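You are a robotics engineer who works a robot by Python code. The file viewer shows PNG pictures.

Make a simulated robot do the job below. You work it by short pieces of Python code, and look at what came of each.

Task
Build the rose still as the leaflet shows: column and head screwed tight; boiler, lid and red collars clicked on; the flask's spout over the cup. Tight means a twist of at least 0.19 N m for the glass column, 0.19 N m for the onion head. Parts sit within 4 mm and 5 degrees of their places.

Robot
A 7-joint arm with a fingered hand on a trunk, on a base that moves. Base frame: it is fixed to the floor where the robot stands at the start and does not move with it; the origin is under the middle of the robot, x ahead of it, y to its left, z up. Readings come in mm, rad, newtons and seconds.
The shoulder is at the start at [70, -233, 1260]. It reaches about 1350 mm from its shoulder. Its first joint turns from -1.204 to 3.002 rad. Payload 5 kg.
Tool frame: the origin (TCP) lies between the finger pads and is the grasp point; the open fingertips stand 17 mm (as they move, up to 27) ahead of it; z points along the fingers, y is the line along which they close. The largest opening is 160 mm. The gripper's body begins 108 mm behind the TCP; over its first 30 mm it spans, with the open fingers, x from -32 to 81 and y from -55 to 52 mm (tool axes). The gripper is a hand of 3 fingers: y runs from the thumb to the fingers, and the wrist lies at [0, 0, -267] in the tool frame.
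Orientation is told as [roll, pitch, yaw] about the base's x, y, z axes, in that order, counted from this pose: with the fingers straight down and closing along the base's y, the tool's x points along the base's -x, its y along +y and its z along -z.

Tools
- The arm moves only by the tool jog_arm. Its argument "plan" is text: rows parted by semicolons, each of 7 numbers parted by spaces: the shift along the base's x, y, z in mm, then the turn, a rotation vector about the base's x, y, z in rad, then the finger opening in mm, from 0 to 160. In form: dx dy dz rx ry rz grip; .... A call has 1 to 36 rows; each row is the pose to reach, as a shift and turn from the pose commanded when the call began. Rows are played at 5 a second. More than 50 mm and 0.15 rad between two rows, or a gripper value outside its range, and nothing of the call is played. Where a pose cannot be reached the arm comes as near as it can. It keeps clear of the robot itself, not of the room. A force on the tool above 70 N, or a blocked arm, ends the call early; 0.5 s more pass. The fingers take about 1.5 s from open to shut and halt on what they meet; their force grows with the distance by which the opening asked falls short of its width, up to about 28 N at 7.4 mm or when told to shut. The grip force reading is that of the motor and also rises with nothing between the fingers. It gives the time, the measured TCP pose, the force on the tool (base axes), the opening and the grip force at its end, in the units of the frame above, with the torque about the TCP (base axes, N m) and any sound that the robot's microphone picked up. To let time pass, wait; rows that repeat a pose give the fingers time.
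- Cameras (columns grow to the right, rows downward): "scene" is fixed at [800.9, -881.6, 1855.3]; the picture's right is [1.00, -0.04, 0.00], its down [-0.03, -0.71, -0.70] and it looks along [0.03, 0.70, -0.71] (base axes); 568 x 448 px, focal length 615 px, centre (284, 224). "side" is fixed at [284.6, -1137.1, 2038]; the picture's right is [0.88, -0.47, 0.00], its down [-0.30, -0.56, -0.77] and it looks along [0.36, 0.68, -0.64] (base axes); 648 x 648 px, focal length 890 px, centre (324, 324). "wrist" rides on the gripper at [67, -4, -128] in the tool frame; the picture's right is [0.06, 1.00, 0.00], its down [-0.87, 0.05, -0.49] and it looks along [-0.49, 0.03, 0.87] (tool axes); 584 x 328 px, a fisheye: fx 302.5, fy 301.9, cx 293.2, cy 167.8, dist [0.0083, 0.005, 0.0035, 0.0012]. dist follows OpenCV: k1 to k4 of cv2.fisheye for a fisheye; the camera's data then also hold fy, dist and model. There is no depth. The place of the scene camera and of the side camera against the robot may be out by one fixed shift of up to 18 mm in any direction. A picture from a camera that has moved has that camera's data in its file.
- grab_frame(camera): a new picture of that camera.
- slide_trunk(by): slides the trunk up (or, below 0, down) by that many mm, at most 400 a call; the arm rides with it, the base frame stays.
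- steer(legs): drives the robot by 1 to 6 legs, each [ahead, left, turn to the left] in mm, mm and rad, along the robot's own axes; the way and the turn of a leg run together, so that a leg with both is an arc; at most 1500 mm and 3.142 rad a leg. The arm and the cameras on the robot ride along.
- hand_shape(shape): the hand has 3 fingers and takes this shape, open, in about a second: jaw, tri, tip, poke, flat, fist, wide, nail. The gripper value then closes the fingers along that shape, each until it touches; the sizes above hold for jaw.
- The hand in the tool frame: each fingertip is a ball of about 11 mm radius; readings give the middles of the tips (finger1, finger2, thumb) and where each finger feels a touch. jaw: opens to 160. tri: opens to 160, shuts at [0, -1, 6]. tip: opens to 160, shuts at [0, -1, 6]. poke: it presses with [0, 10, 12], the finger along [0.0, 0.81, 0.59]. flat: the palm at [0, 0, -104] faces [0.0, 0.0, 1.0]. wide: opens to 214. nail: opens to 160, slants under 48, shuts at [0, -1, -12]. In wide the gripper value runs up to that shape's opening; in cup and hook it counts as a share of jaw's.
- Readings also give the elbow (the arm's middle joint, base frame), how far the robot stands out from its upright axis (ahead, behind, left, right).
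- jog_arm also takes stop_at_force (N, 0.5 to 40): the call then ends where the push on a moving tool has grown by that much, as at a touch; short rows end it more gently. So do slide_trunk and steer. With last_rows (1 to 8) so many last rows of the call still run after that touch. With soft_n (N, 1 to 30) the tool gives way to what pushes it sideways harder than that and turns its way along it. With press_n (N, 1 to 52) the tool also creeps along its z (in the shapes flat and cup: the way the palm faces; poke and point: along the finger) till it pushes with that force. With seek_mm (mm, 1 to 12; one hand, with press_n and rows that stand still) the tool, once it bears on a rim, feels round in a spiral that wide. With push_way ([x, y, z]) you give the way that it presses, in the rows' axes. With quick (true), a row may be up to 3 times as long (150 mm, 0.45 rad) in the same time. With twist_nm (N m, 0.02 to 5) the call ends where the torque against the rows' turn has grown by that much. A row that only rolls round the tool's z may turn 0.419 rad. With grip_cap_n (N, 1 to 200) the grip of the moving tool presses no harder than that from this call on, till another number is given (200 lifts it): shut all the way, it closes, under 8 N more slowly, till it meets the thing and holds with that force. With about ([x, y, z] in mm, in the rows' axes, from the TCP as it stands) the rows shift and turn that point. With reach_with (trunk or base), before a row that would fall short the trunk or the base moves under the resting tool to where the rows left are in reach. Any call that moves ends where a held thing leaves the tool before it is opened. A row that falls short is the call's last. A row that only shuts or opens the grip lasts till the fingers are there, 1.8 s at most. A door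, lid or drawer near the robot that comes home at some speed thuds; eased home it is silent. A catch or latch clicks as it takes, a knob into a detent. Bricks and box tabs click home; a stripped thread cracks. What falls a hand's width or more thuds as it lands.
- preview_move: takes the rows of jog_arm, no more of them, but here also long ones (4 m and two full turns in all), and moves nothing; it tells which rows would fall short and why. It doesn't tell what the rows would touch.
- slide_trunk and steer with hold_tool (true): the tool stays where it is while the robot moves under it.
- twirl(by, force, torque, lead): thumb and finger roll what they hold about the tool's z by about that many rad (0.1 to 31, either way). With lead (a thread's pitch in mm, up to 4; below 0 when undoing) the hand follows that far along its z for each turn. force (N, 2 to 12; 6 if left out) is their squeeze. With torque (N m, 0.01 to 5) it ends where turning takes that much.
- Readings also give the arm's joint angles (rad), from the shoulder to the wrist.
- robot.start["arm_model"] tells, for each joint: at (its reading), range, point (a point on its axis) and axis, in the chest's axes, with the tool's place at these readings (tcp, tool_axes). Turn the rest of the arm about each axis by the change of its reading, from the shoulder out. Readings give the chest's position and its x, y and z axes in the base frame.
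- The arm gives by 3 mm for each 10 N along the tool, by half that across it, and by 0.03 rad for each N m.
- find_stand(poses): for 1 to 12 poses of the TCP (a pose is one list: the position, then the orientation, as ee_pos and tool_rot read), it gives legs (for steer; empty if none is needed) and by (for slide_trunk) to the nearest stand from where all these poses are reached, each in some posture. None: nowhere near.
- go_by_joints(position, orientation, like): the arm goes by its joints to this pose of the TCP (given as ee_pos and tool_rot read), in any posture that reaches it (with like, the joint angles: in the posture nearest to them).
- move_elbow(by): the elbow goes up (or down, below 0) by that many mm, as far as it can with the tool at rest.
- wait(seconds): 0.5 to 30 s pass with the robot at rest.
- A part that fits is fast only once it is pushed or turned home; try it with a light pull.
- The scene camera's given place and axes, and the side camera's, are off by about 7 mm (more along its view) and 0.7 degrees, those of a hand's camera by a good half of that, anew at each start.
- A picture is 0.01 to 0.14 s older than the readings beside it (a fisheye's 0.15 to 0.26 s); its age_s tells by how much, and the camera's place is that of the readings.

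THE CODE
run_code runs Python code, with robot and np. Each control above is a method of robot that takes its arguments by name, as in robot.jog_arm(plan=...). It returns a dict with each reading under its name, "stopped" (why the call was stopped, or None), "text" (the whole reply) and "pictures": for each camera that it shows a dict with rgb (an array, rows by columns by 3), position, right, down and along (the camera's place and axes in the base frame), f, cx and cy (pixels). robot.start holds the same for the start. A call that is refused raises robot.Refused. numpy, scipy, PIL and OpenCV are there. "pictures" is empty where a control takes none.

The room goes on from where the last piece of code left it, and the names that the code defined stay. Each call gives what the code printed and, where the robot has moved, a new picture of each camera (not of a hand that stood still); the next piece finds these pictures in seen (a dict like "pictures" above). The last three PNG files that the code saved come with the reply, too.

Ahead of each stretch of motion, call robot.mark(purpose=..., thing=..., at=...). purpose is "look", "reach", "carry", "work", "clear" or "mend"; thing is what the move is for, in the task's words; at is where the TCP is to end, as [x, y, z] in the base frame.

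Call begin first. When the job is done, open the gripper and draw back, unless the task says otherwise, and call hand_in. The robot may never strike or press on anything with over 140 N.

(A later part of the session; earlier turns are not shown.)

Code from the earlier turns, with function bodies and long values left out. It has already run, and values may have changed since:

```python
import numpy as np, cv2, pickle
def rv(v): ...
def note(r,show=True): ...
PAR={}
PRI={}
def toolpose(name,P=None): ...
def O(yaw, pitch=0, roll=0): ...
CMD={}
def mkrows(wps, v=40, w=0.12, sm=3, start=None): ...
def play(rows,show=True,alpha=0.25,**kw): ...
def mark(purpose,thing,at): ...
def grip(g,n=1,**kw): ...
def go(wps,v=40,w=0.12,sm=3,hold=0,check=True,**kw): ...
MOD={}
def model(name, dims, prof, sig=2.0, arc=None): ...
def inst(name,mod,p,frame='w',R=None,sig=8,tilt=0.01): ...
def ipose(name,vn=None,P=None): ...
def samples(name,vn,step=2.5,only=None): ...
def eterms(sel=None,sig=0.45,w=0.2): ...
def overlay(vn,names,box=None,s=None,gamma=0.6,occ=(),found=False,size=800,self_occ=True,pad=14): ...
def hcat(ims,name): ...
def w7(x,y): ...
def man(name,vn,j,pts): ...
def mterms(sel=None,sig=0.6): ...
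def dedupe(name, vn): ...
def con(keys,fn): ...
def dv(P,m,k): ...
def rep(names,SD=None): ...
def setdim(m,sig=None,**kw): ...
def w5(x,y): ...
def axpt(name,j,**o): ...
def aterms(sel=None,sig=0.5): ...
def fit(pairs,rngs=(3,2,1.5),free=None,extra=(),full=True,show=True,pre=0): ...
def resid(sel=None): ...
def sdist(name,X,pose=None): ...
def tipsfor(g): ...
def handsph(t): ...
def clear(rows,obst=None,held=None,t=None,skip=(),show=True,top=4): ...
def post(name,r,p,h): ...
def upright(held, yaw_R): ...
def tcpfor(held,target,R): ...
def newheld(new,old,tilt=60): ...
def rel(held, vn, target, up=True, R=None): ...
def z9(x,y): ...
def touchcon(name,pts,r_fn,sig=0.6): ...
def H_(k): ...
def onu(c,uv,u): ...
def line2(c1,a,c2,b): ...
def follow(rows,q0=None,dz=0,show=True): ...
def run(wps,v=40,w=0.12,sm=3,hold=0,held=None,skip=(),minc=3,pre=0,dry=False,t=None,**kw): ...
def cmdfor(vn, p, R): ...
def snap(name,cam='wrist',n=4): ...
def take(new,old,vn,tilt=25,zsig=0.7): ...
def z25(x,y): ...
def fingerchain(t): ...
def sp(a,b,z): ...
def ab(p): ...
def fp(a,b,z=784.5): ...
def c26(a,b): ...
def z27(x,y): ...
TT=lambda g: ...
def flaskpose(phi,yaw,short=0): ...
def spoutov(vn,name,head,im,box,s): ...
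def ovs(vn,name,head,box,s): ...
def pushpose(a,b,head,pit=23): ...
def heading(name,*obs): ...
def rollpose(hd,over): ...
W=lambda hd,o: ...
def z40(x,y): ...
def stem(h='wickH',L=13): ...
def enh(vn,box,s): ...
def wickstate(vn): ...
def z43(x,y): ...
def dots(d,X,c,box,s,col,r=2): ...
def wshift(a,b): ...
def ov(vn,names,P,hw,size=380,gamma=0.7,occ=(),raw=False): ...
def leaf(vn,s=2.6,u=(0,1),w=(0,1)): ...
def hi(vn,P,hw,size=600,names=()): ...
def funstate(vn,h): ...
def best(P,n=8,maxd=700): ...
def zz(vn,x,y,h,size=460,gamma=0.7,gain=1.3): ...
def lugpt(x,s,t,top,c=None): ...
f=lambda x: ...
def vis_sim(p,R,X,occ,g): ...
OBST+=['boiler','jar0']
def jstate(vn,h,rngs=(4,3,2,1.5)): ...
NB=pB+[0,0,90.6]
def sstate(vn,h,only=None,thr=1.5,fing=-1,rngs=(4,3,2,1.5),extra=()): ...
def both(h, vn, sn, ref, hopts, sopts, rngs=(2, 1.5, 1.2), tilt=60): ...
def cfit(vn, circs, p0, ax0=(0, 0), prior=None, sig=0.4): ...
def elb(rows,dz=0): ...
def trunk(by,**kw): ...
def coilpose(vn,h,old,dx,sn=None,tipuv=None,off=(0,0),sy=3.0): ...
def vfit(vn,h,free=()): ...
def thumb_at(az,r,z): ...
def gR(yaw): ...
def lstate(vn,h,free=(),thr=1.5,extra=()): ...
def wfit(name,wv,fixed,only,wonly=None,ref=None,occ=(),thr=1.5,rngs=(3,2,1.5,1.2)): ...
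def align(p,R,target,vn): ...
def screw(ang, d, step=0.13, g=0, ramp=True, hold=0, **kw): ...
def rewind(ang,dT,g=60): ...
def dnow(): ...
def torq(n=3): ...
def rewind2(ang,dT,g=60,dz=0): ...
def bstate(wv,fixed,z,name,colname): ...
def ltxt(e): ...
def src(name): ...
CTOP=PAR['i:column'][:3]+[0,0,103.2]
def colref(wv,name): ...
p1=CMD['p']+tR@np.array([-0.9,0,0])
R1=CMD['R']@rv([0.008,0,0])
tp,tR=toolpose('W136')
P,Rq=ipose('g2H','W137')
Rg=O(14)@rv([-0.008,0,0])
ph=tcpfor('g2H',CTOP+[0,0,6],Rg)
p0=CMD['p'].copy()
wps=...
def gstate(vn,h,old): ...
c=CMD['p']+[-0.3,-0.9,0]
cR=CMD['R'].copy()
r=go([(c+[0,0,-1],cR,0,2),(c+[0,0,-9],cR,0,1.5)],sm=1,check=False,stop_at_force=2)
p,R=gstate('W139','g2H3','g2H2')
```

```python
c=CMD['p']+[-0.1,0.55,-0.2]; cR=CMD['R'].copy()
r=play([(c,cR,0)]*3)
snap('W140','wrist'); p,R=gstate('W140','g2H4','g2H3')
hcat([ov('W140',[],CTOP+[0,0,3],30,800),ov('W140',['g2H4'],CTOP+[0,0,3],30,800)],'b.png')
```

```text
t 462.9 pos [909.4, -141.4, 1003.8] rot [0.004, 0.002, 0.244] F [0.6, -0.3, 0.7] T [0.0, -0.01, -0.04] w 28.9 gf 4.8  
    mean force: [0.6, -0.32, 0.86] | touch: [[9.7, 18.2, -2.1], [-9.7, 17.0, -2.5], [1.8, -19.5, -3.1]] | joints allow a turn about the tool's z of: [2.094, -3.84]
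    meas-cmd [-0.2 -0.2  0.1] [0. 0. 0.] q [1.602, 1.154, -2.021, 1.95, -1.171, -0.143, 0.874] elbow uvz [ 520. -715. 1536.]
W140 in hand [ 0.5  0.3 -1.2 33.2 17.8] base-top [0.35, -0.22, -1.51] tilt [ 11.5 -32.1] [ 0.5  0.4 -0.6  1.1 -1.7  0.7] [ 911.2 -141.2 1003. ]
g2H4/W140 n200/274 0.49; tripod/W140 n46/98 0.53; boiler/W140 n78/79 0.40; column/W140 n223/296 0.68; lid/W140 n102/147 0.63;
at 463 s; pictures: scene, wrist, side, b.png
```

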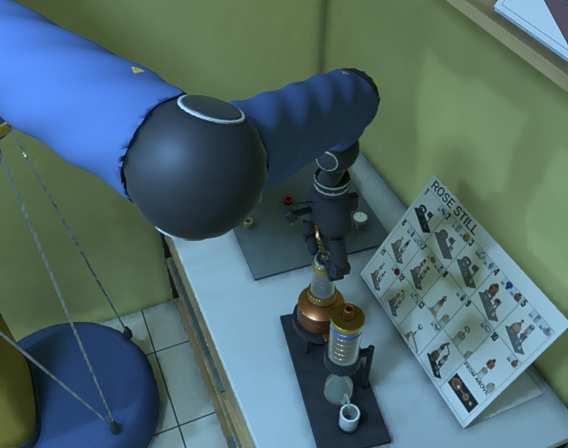

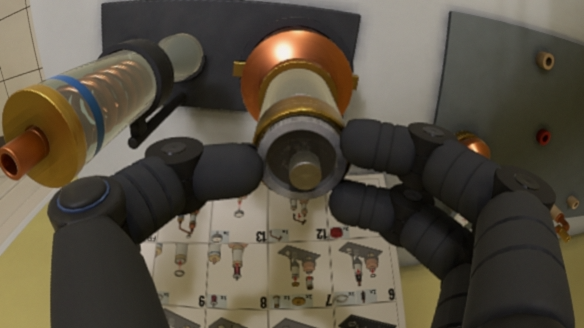

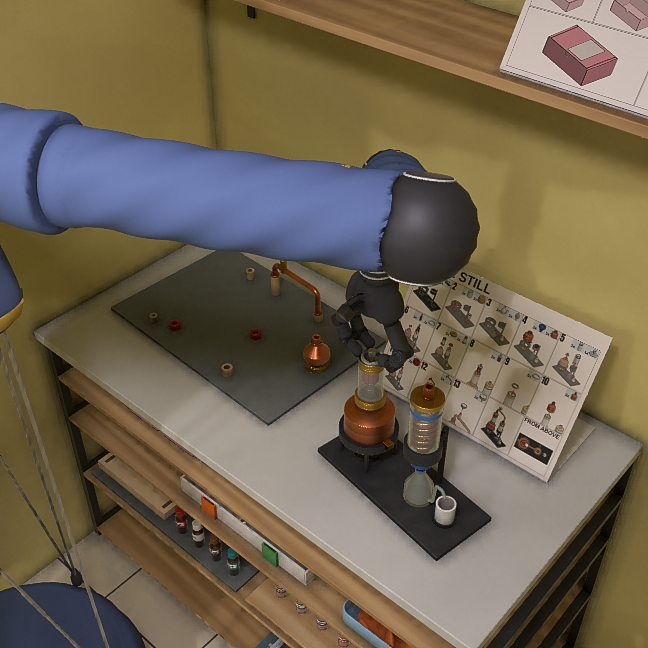

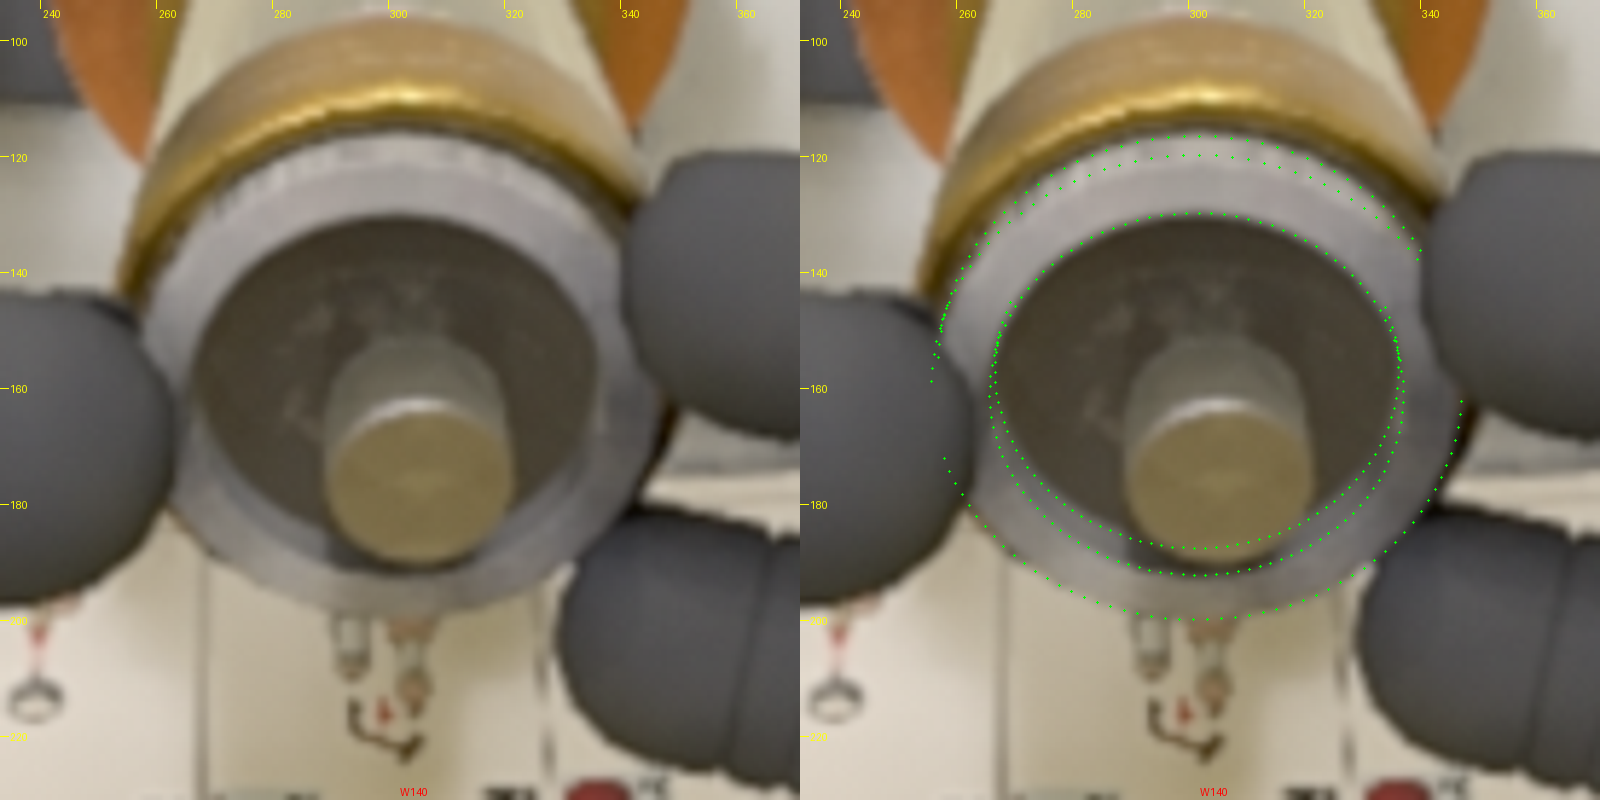

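```python
mark('clear','second gasket',CMD['p'].tolist())
r=grip(42)
snap('W141','wrist'); snap('S72','side',6); snap('C62','scene',6)
def gfree(vn,name):
    inst(name,'gasket3',CTOP+[0,0,-3.],tilt=150); PRI['i:'+name][1][:3]=[2,2,3]
    fit([(name,vn,dict(thr=2,fing=0,occ=['basket','column'])),('tripod',vn,dict(thr=1.0,only=[1,2],occ=['boiler','jar','column'])),('boiler',vn,dict(thr=1.5,only=[2],occ=['jar','column'])),('column',vn,dict(thr=1.5,only=[1,2,3,4,5],occ=[name],fing=0)),('lid',vn,dict(thr=1.5,only=[3,4],occ=['coil'],fing=1))],rngs=(4,3,2,1.5),full=False,free=['i:'+name,'v:'+vn],show=False)
    print(PAR['i:'+name]-np.r_[CTOP,0,0]); resid(lambda a,b:b==vn)
gfree('W141','gasket_2')
hcat([ov('W141',['gasket_2'],CTOP+[0,0,2],32,700),ov('S72',[],CTOP+[0,0,2],32,600),ov('C62',[],CTOP+[0,0,2],32,600)],'a.png')
```

```text
t 464.3 pos [910.9, -141.4, 1003.7] rot [0.004, 0.002, 0.244] F [-0.3, -0.1, 0.5] T [-0.04, 0.0, 0.0] w 42.2 gf 0.0  
    mean force: [0.19, -0.21, 0.89] | joints allow a turn about the tool's z of: [2.094, -3.84]
    meas-cmd [ 1.3 -0.2  0. ] [0. 0. 0.] q [1.6, 1.152, -2.021, 1.95, -1.171, -0.143, 0.874] elbow uvz [ 515. -716. 1538.]
[-0.1  0.6 -4.2 84.2 22.2]
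gasket_2/W141 n198/270 0.50; tripod/W141 n51/97 0.56; boiler/W141 n79/80 0.39; column/W141 n217/304 0.58; lid/W141 n101/146 0.78;
at 464 s; pictures: scene, wrist, side, a.png
```

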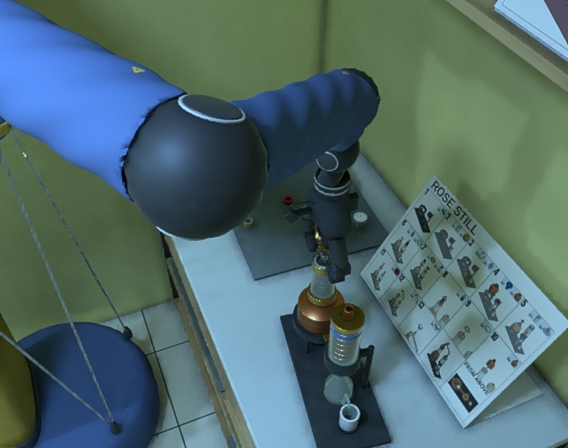

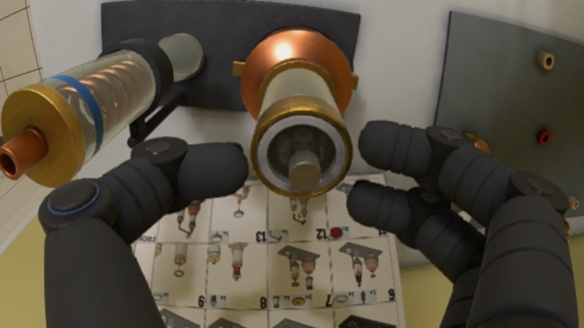

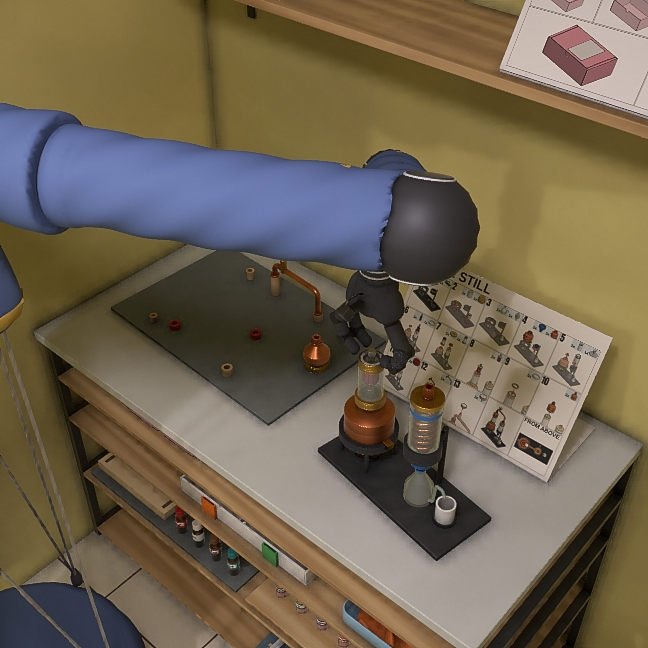

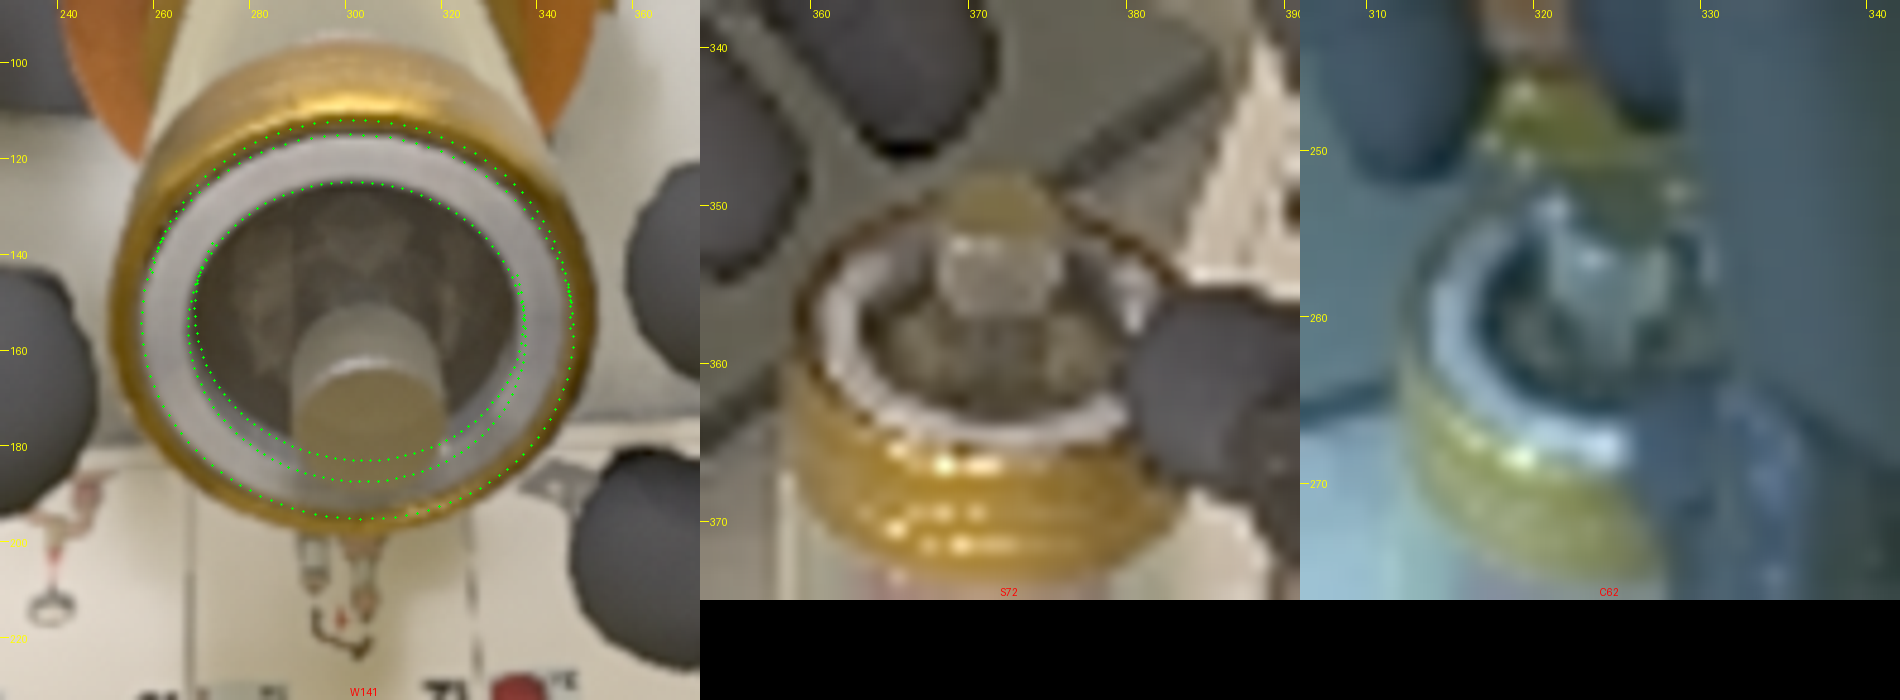

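```python
for t0 in (0,90):
    inst('gasket_2','gasket3',CTOP+[0,0,-4.],tilt=150); PRI['i:gasket_2'][1][:3]=[2,2,3]; PAR['i:gasket_2'][3]=t0
    fit([('gasket_2','W141',dict(thr=2,fing=0,occ=['basket','column'])),('gasket_2','S72',dict(thr=2,occ=['basket','column'])),('gasket_2','C62',dict(thr=2,occ=['basket','column']))],rngs=(2,1.5,1.2),full=False,free=['i:gasket_2'],show=False)
    print(PAR['i:gasket_2']-np.r_[CTOP,0,0]); resid(lambda a,b:a=='gasket_2')
inst('gA','gasket3',CTOP+[0,0.4,-4.],tilt=0.01); inst('gB','gasket3',CTOP+[0,0.7,-2.],tilt=100); PAR['i:gB'][3]=100
def ovtop(vn,name,P,hw,size):
    im=ov(vn,[],P,hw,size); return im
hcat([ov('S72',['gA'],CTOP,28,620),ov('S72',['gB'],CTOP,28,620),ov('S38',[],NB,28,620)],'a.png')
hcat([ov('C62',['gA'],CTOP,28,620),ov('C62',['gB'],CTOP,28,620),ov('W141',[],CTOP,28,620)],'b.png')
```

```text
[  0.6   0.3  -6.4 -15.6  13.7]
gasket_2/W141 n174/221 0.33; gasket_2/S72 n32/43 0.40; gasket_2/C62 n23/41 0.49; 
[-0.2  0.6 -4.  78.2 29. ]
gasket_2/W141 n191/263 0.45; gasket_2/S72 n41/60 0.51; gasket_2/C62 n29/60 0.51;
at 464 s; pictures: a.png, b.png
```

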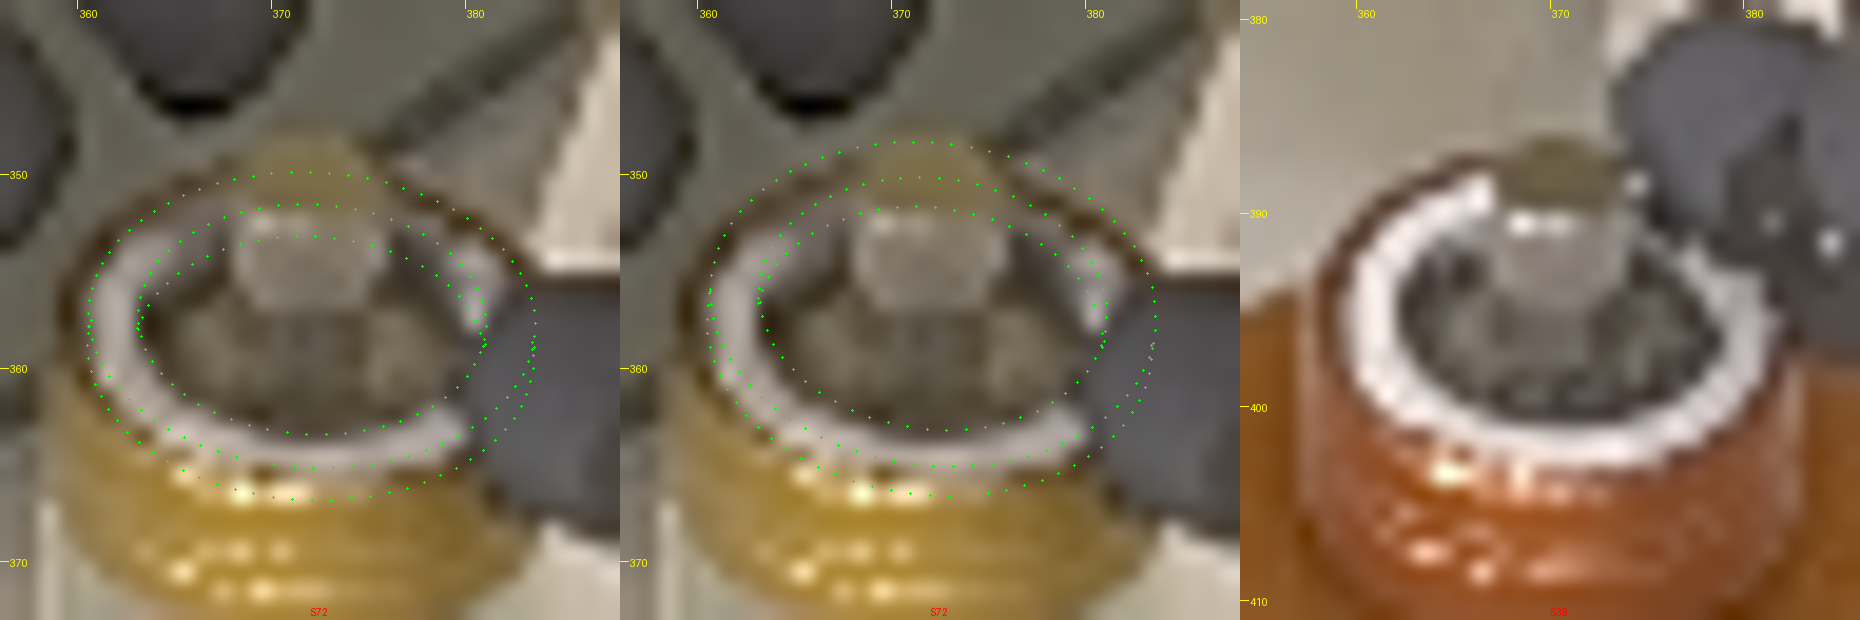

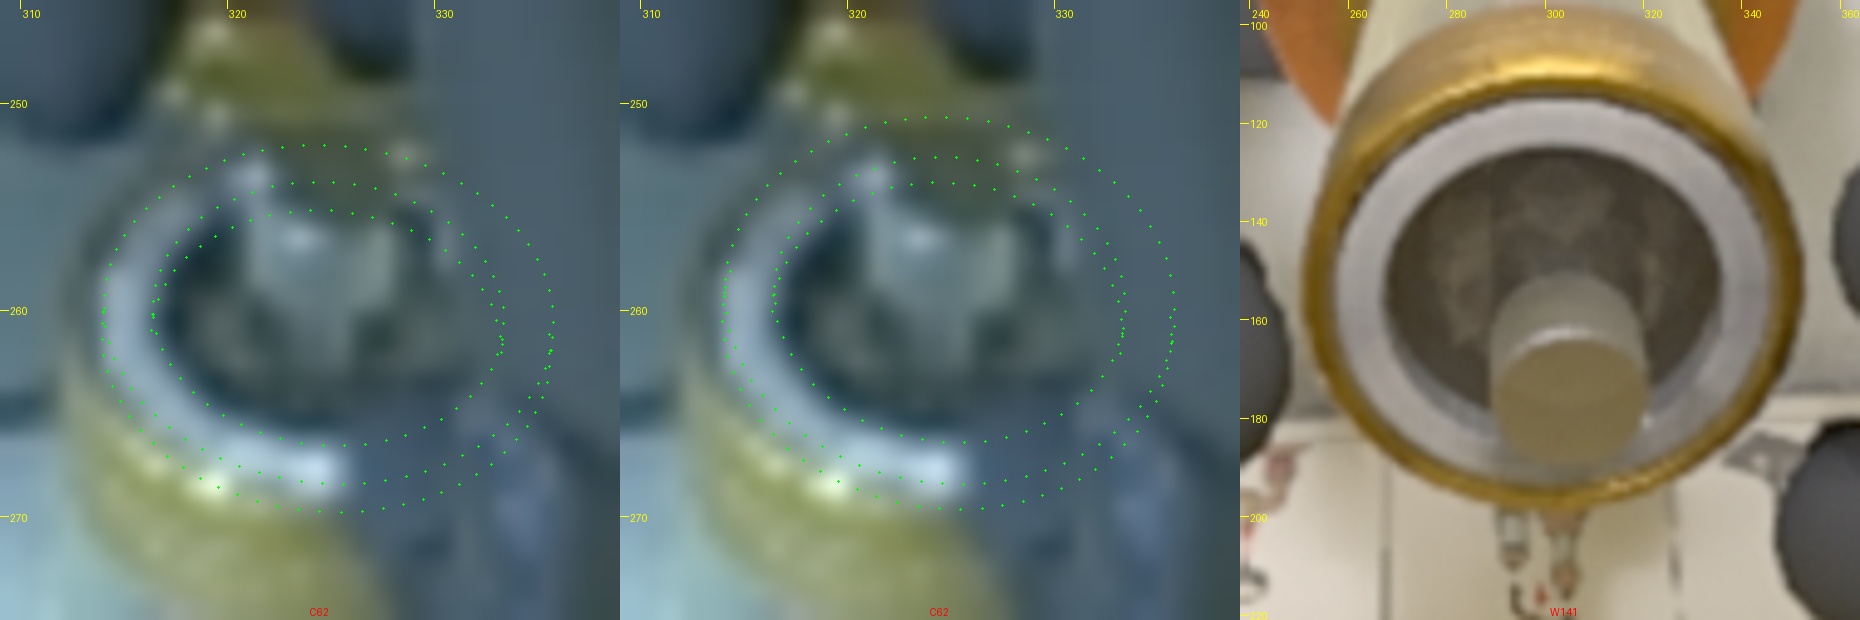

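```python
Ph=np.array(PAR['p:head']); print(Ph,PAR['i:o_head'],PAR['d:o_head'])
Phm=np.array([Ph[0],Ph[1],800.]); bb=best(Phm,24); print(bb)
hcat([ov(v[1],[],Phm,55,470,gamma=0.6) for v in bb[:4]],'a.png')
hcat([ov(v[1],[],Phm,55,470,gamma=0.6) for v in bb[4:8]],'b.png')
hcat([ov(v,[],Phm,55,470,gamma=0.6) for v in ['W99','W37','S72','C38']],'c.png')
```

```text
[940.  129.7 837.6] [939.9 130.1 762.9   0.    0. ] [78.2]
[(228, 'W32', [35.0, 82.0], 44), (243, 'W31', [54.0, 72.0], 47), (245, 'W101', [153.0, 293.0], 31), (247, 'W33', [60.0, 71.0], 49), (267, 'W30', [70.0, 87.0], 28), (268, 'W72', [332.0, 260.0], 42), (297, 'W29', [106.0, 31.0], 39), (300, 'W99', [177.0, 219.0], 46), (302, 'W57', [283.0, 315.0], 32), (306, 'W71', [321.0, 218.0], 50), (334, 'W13', [190.0, 114.0], 63), (341, 'W48', [566.0, 236.0], 25), (341, 'W54', [565.0, 237.0], 25), (342, 'W47', [568.0, 239.0], 26), (342, 'W49', [566.0, 237.0], 25), (342, 'W50', [566.0, 237.0], 25), (342, 'W51', [566.0, 236.0], 25), (342, 'W52', [566.0, 237.0], 25), (342, 'W53', [566.0, 236.0], 25), (343, 'W44', [562.0, 232.0], 25), (343, 'W45', [562.0, 232.0], 25), (343, 'W46', [562.0, 232.0], 25), (344, 'W42', [560.0, 230.0], 25), (344, 'W43', [559.0, 230.0], 25)]
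at 464 s; pictures: a.png, b.png, c.png
```

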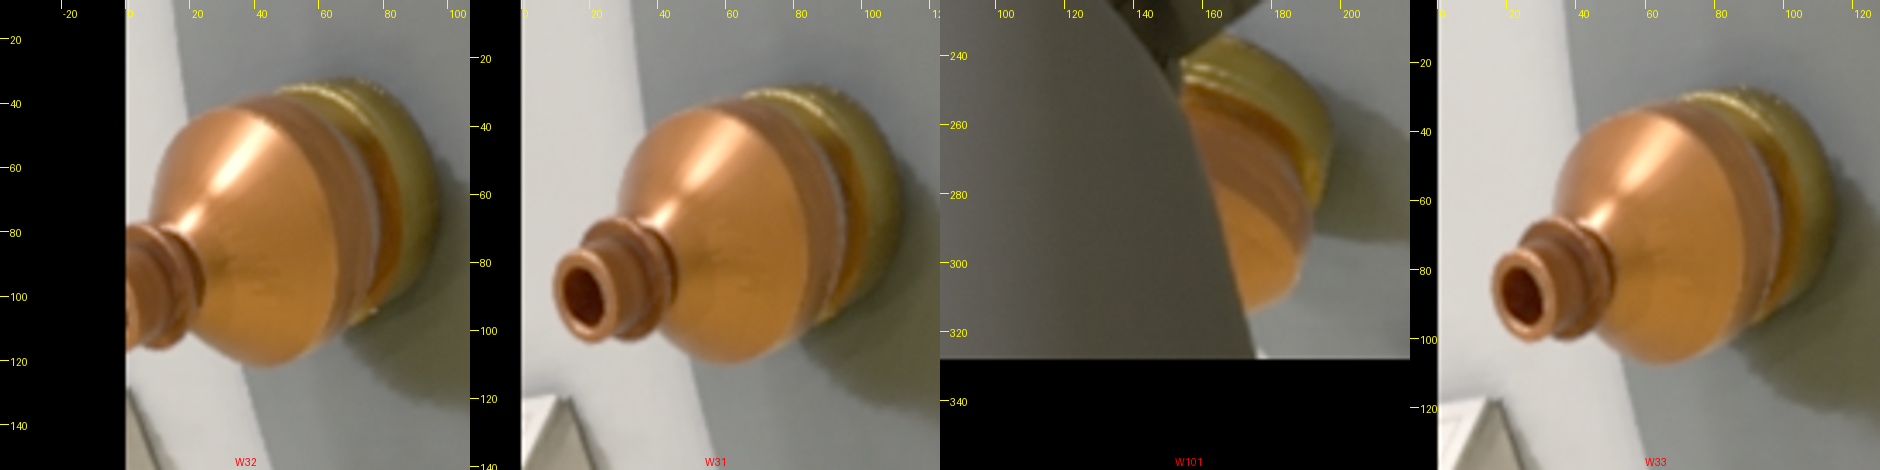

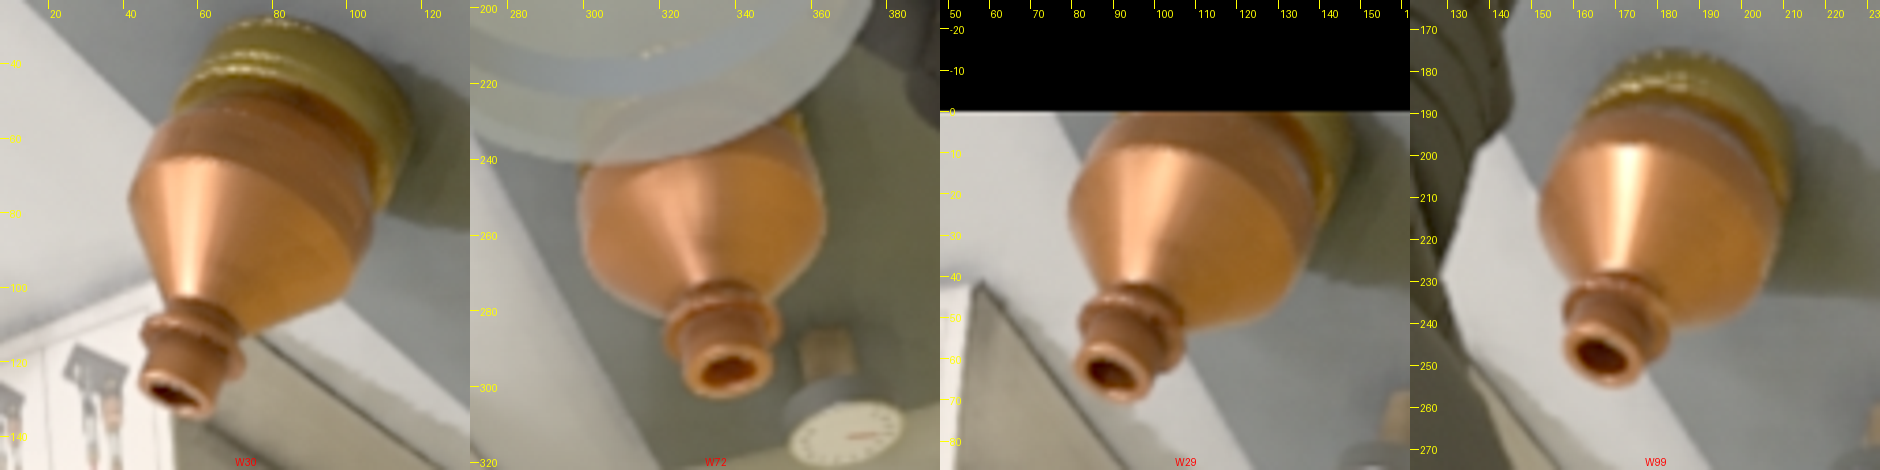

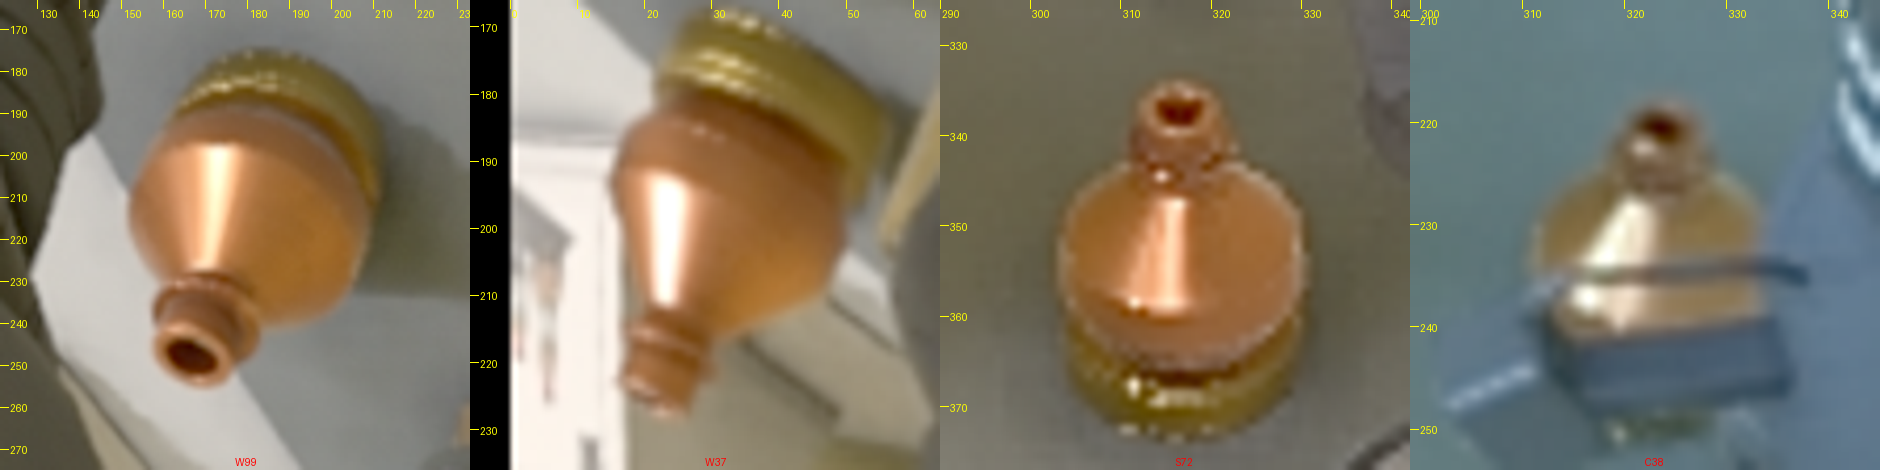

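```python
model('head',dict(rn=28.4,hn=15.5,r0=22.,z1=26.,r=27.,z2=39.,r3=8.7,z3=63.,z4=66.,rf=11.5,z5=68.,rt=8.7,H=78.,ri=5.9),'[(24,0),(rn,0),(rn,hn),(r0,hn),(r,z1),(r,z2),(r3,z3),(r3,z4),(rf,z4),(rf,z5),(rt,z5),(rt,H),(ri,H),(ri,H-14),(0,H-14),(0,13),(24,13),(24,0)]',sig=2.0)
setdim('head',sig=None)
inst('head0','head',[940.5,129.8,760.6]); PRI['i:head0'][1][2]=1.0
vs=['W31','W33','W30','W29','W99','W13','W71','W37']
on=[1,2,4,5,8,9,11,12]
prs=[('head0',v,dict(thr=1.5,fing=3,only=on)) for v in vs if v not in ('W71',)]+[('head0','S72',dict(thr=1.5,only=on))]
fit(prs,rngs=(5,4,3,2,1.5),full=False,free=['i:head0','d:head']+['v:'+v for v in ['W31','W33','W30','W29','W37']],show=False)
print(PAR['i:head0'],{k:round(float(x),1) for k,x in zip(MOD['head']['names'],PAR['d:head'])}); resid(lambda a,b:a=='head0')
hcat([ov(v,['head0'],Phm,50,620,gamma=0.6) for v in ['W31','W30','W99']],'a.png')
hcat([ov(v,['head0'],Phm,50,620,gamma=0.6) for v in ['W37','W13','S72']],'b.png')
```

```text
[941.8 130.2 759.8   0.   -0. ] {'rn': 28.1, 'hn': 16.7, 'r0': 22.0, 'z1': 25.4, 'r': 27.7, 'z2': 39.9, 'r3': 8.7, 'z3': 63.0, 'z4': 63.4, 'rf': 11.9, 'z5': 68.7, 'rt': 8.9, 'H': 78.1, 'ri': 5.6}
head0/W31 n234/279 0.50; head0/W33 n233/278 0.49; head0/W30 n197/258 0.53; head0/W29 n134/165 0.51; head0/W99 n155/198 0.55; head0/W13 n120/173 0.57; head0/W37 n120/153 0.61; head0/S72 n99/129 0.49;
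at 464 s; pictures: a.png, b.png
```

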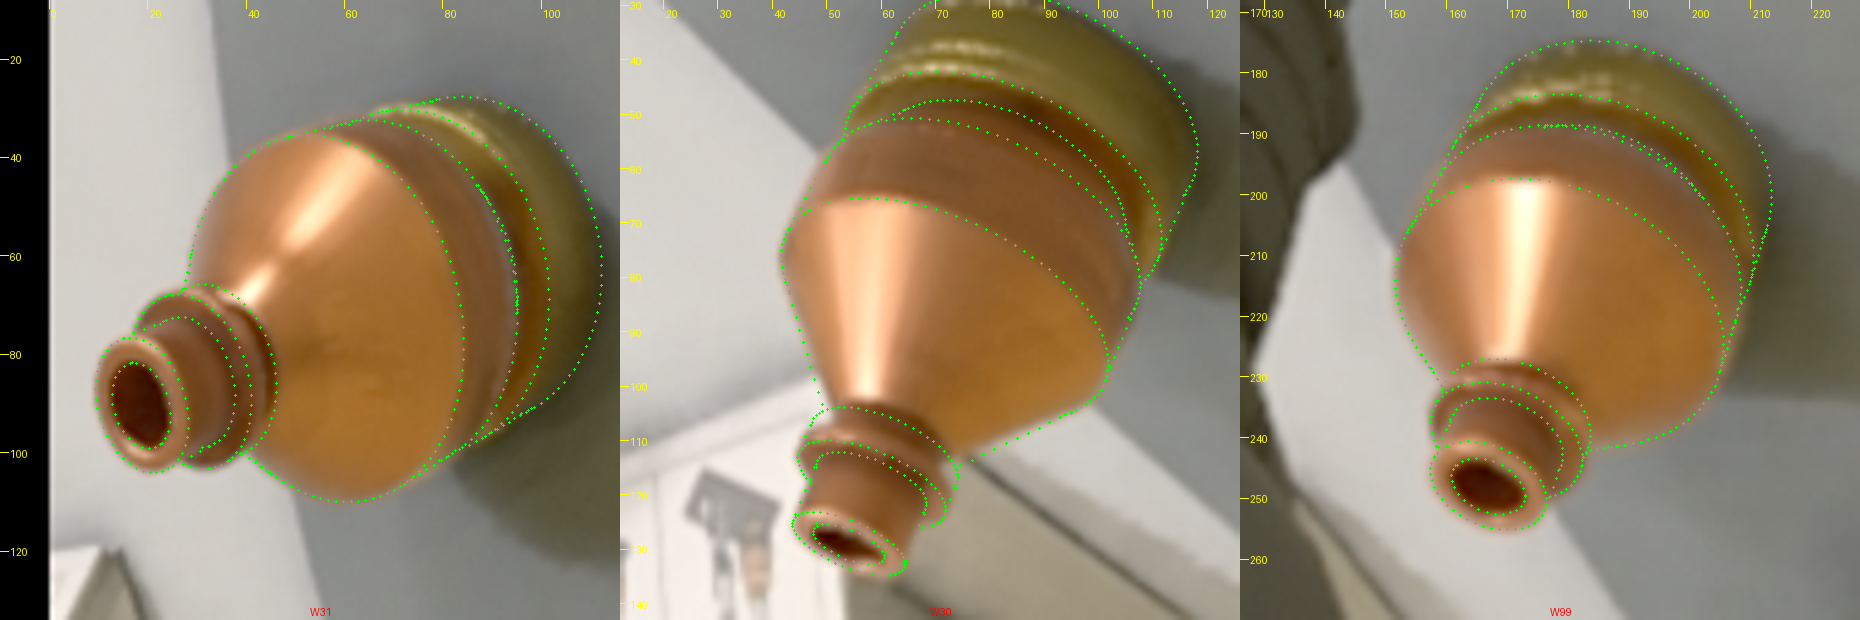

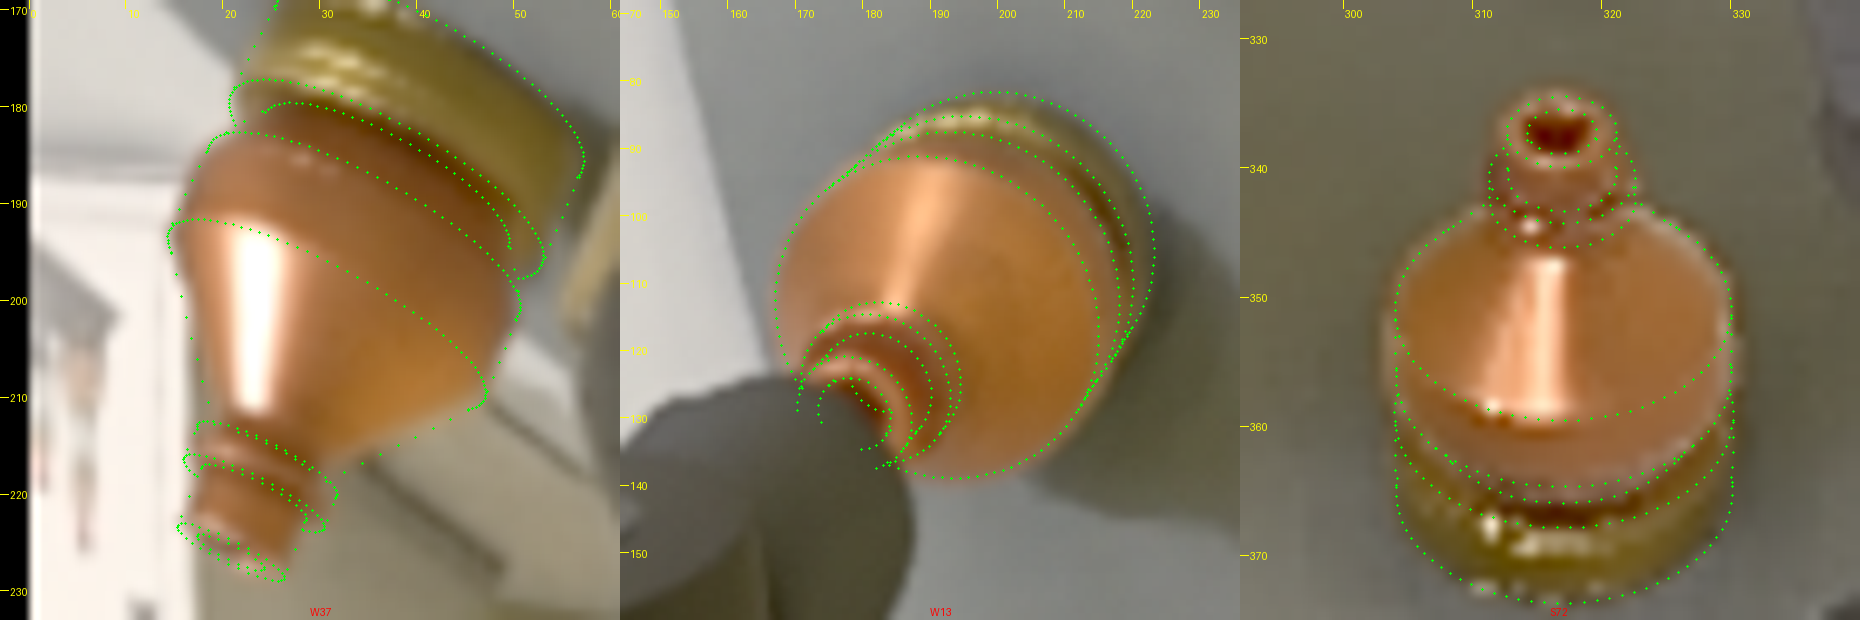

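```python
OBST.remove('o_head'); OBST.append('head0')
H0=PAR['i:head0'][:3].copy()
Rk=gR(115); pk=H0+[0,0,31]-Rk@np.array([0,1.2,5.5]); print(pk)
p0=CMD['p'].copy()
mark('reach','onion head',pk.tolist())
wps=[(p0+[0,0,30],None,46,15),(p0+[5,70,40],O(45),80),(np.array([930,100,940]),gR(100),120)]
run(wps,skip=('basket','sieve'),dry=True)
sv=dict(CMD); CMD.update(p=np.array([930,100,940.]),R=gR(100),g=160)
run([(pk+[0,0,95],Rk,100,25),(pk+[0,0,68],Rk,76,20),(pk,Rk,70,14)],skip=('head0',),dry=True); CMD.update(sv)
```

```text
[943.  130.8 796.2]
clear: [('column', (-2.1, 'thc', 0)), ('lid', (51.0, 'tha', 0)), ('coil', (54.9, 'tha', 0)), ('jar', (55.4, 'thb', 0))]
joint margin (0.24, 5, 3) err 0.0 q [ 1.4  0.7 -1.9  1.7 -1.2 -0.1 -0.4] shelf (75, 8)
17 rows
clear: [('floor', (16.0, 'thc', 10)), ('o_thermo', (21.3, 'thb', 10)), ('leaflet', (75.4, 'cam', 10)), ('o_pipe7', (78.1, 'tha', 9))]
joint margin (0.31, 5, 0) err 0.0 q [ 1.2  0.6 -1.8  1.4 -1.1 -0.2 -0.8] shelf (94, 0)
11 rows
at 464 s; pictures: none, as the robot has not moved
```

```python
wps=[(p0+[0,0,38],None,44,16),(p0+[5,75,42],O(42),44),(np.array([930,100,940]),gR(100),120)]
rows=mkrows(wps); print([(np.round(x[0]-p0).tolist(),round(float(x[2]))) for x in rows[:9]])
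r=run(wps,skip=('basket','sieve','column'),grip_cap_n=200)
r=note(robot.hand_shape(shape='tip')); CMD['g']=160
r=run([(pk+[0,0,100],Rk,100,20),(pk+[0,0,66],Rk,76,16)],skip=('head0',),hold=3)
snap('W142','wrist')
fit([('head0','W142',dict(thr=1.5,fing=2,only=on))],rngs=(6,4,3,2,1.5),full=False,free=['v:W142'],show=False); print(PAR['v:W142']); resid(lambda a,b:b=='W142')
hcat([ov('W142',['head0'],H0+[0,0,35],50,800,gamma=0.6)],'a.png')
```

```text
[([0.0, 0.0, 5.0], 42), ([0.0, 0.0, 16.0], 43), ([0.0, 4.0, 29.0], 44), ([1.0, 13.0, 37.0], 44), ([2.0, 29.0, 40.0], 44), ([3.0, 48.0, 41.0], 44), ([4.0, 66.0, 39.0], 45), ([6.0, 85.0, 34.0], 50), ([8.0, 104.0, 23.0], 57)]
clear: [('lid', (51.0, 'tha', 0)), ('coil', (54.9, 'tha', 0)), ('jar', (55.4, 'thb', 0)), ('boiler', (74.8, 'f2c', 0))]
joint margin (0.24, 5, 3) err 0.0 q [ 1.4  0.7 -1.9  1.7 -1.2 -0.1 -0.4] shelf (74, 8)
t 468.3 pos [931.0, 99.7, 941.5] rot [0.028, 0.0, 1.744] F [-0.6, -1.0, 0.5] T [0.05, 0.02, -0.01] w 118.7 gf 0.0  
    joints allow a turn about the tool's z of: [3.491, -2.793]
    meas-cmd [ 1.  -0.3  1.5] [-0.  1. -1.] q [1.559, 0.681, -2.086, 1.747, -1.066, -0.075, -0.346] elbow uvz [ 715. -546. 1517.]
t 469.2 pos [931.3, 101.8, 941.3] rot [0.028, -0.002, 1.744] F [1.1, 0.4, 0.1] T [0.01, 0.01, 0.02] w 159.2 gf 0.1  
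clear: [('o_thermo', (57.4, 'thc', 6)), ('floor', (81.9, 'thc', 6)), ('o_pipe7', (88.7, 'thb', 6)), ('o_pipe6', (106.4, 'thb', 9))]
joint margin (0.31, 5, 0) err 0.0 q [ 1.3  0.6 -1.9  1.6 -1.1 -0.2 -0.7] shelf (94, 0)
t 471.7 pos [943.1, 130.6, 864.1] rot [0.026, 0.002, 2.005] F [0.1, -0.1, 0.1] T [-0.01, 0.07, 0.04] w 73.6 gf 0.0  
    mean force: [-0.06, -0.15, -0.09] | joints allow a turn about the tool's z of: [3.84, -2.443]
    meas-cmd [ 0.1 -0.2  1.9] [-1. -2. -2.] q [1.484, 0.569, -2.142, 1.599, -0.974, -0.075, -0.627] elbow uvz [ 744. -492. 1477.]
[ 0.   1.4 -2.   0.2  0.8 -0. ]
head0/W142 n226/326 0.53;
at 472 s; pictures: scene, wrist, side, a.png
```

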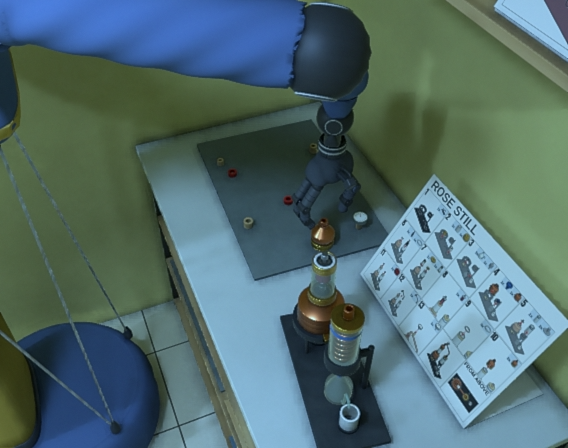

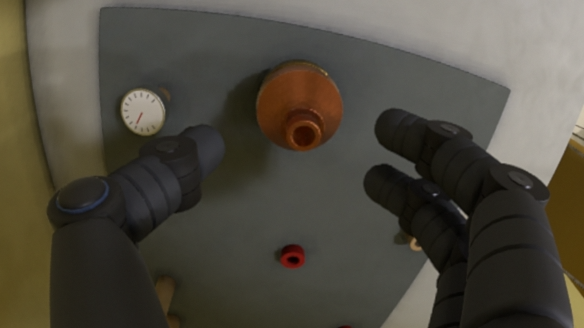

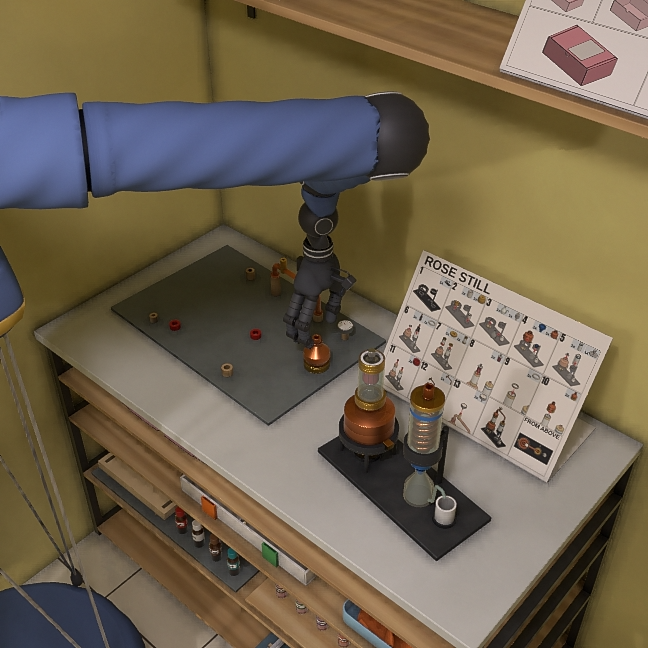

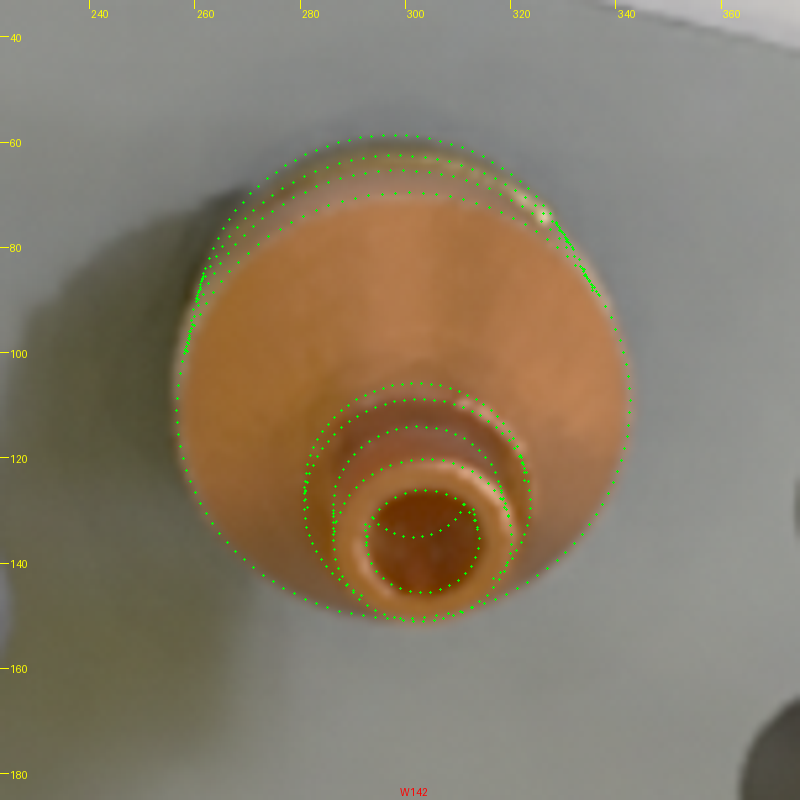

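```python
pk=H0+[0,0,30]-Rk@np.array([0,1.0,5.5])
c,cR=cmdfor('W142',pk,Rk)
r=run([(c+[0,0,12],cR,70,18),(c,cR,66,10)],hold=2,skip=('head0',))
snap('W143','wrist')
fit([('head0','W143',dict(thr=1.5,fing=2,only=on))],rngs=(5,4,3,2,1.5),full=False,free=['v:W143'],show=False); print(PAR['v:W143']); resid(lambda a,b:b=='W143')
tp,tR=toolpose('W143'); gp=tR.T@(H0+[0,0,30]-tp); print(gp)
hcat([ov('W143',['head0'],H0+[0,0,35],50,800,gamma=0.6),ov('W143',[],H0+[0,0,35],50,800,gamma=0.6)],'a.png')
```

```text
clear: [('floor', (16.0, 'thc', 8)), ('o_thermo', (23.6, 'thb', 8)), ('leaflet', (76.3, 'cam', 8)), ('o_pipe7', (79.7, 'tha', 4))]
joint margin (0.34, 5, 1) err 0.0 q [ 1.2  0.6 -1.8  1.5 -1.1 -0.2 -0.8] shelf (134, 0)
t 473.5 pos [943.2, 129.6, 796.6] rot [0.024, -0.005, 2.005] F [-0.6, -0.5, -0.6] T [0.02, -0.02, 0.0] w 66.0 gf 0.1  
    mean force: [0.03, 0.19, -0.02] | joints allow a turn about the tool's z of: [4.014, -2.443]
    meas-cmd [1.  0.1 0.5] [ 3. -2. -4.] q [1.393, 0.539, -2.147, 1.499, -0.908, -0.089, -0.682] elbow uvz [ 744. -475. 1429.]
[-0.3  1.6 -1.1 -1.5  0.6 -0. ]
head0/W143 n300/392 0.61; 
[0.3 2.1 5.6]
at 474 s; pictures: scene, wrist, side, a.png
```

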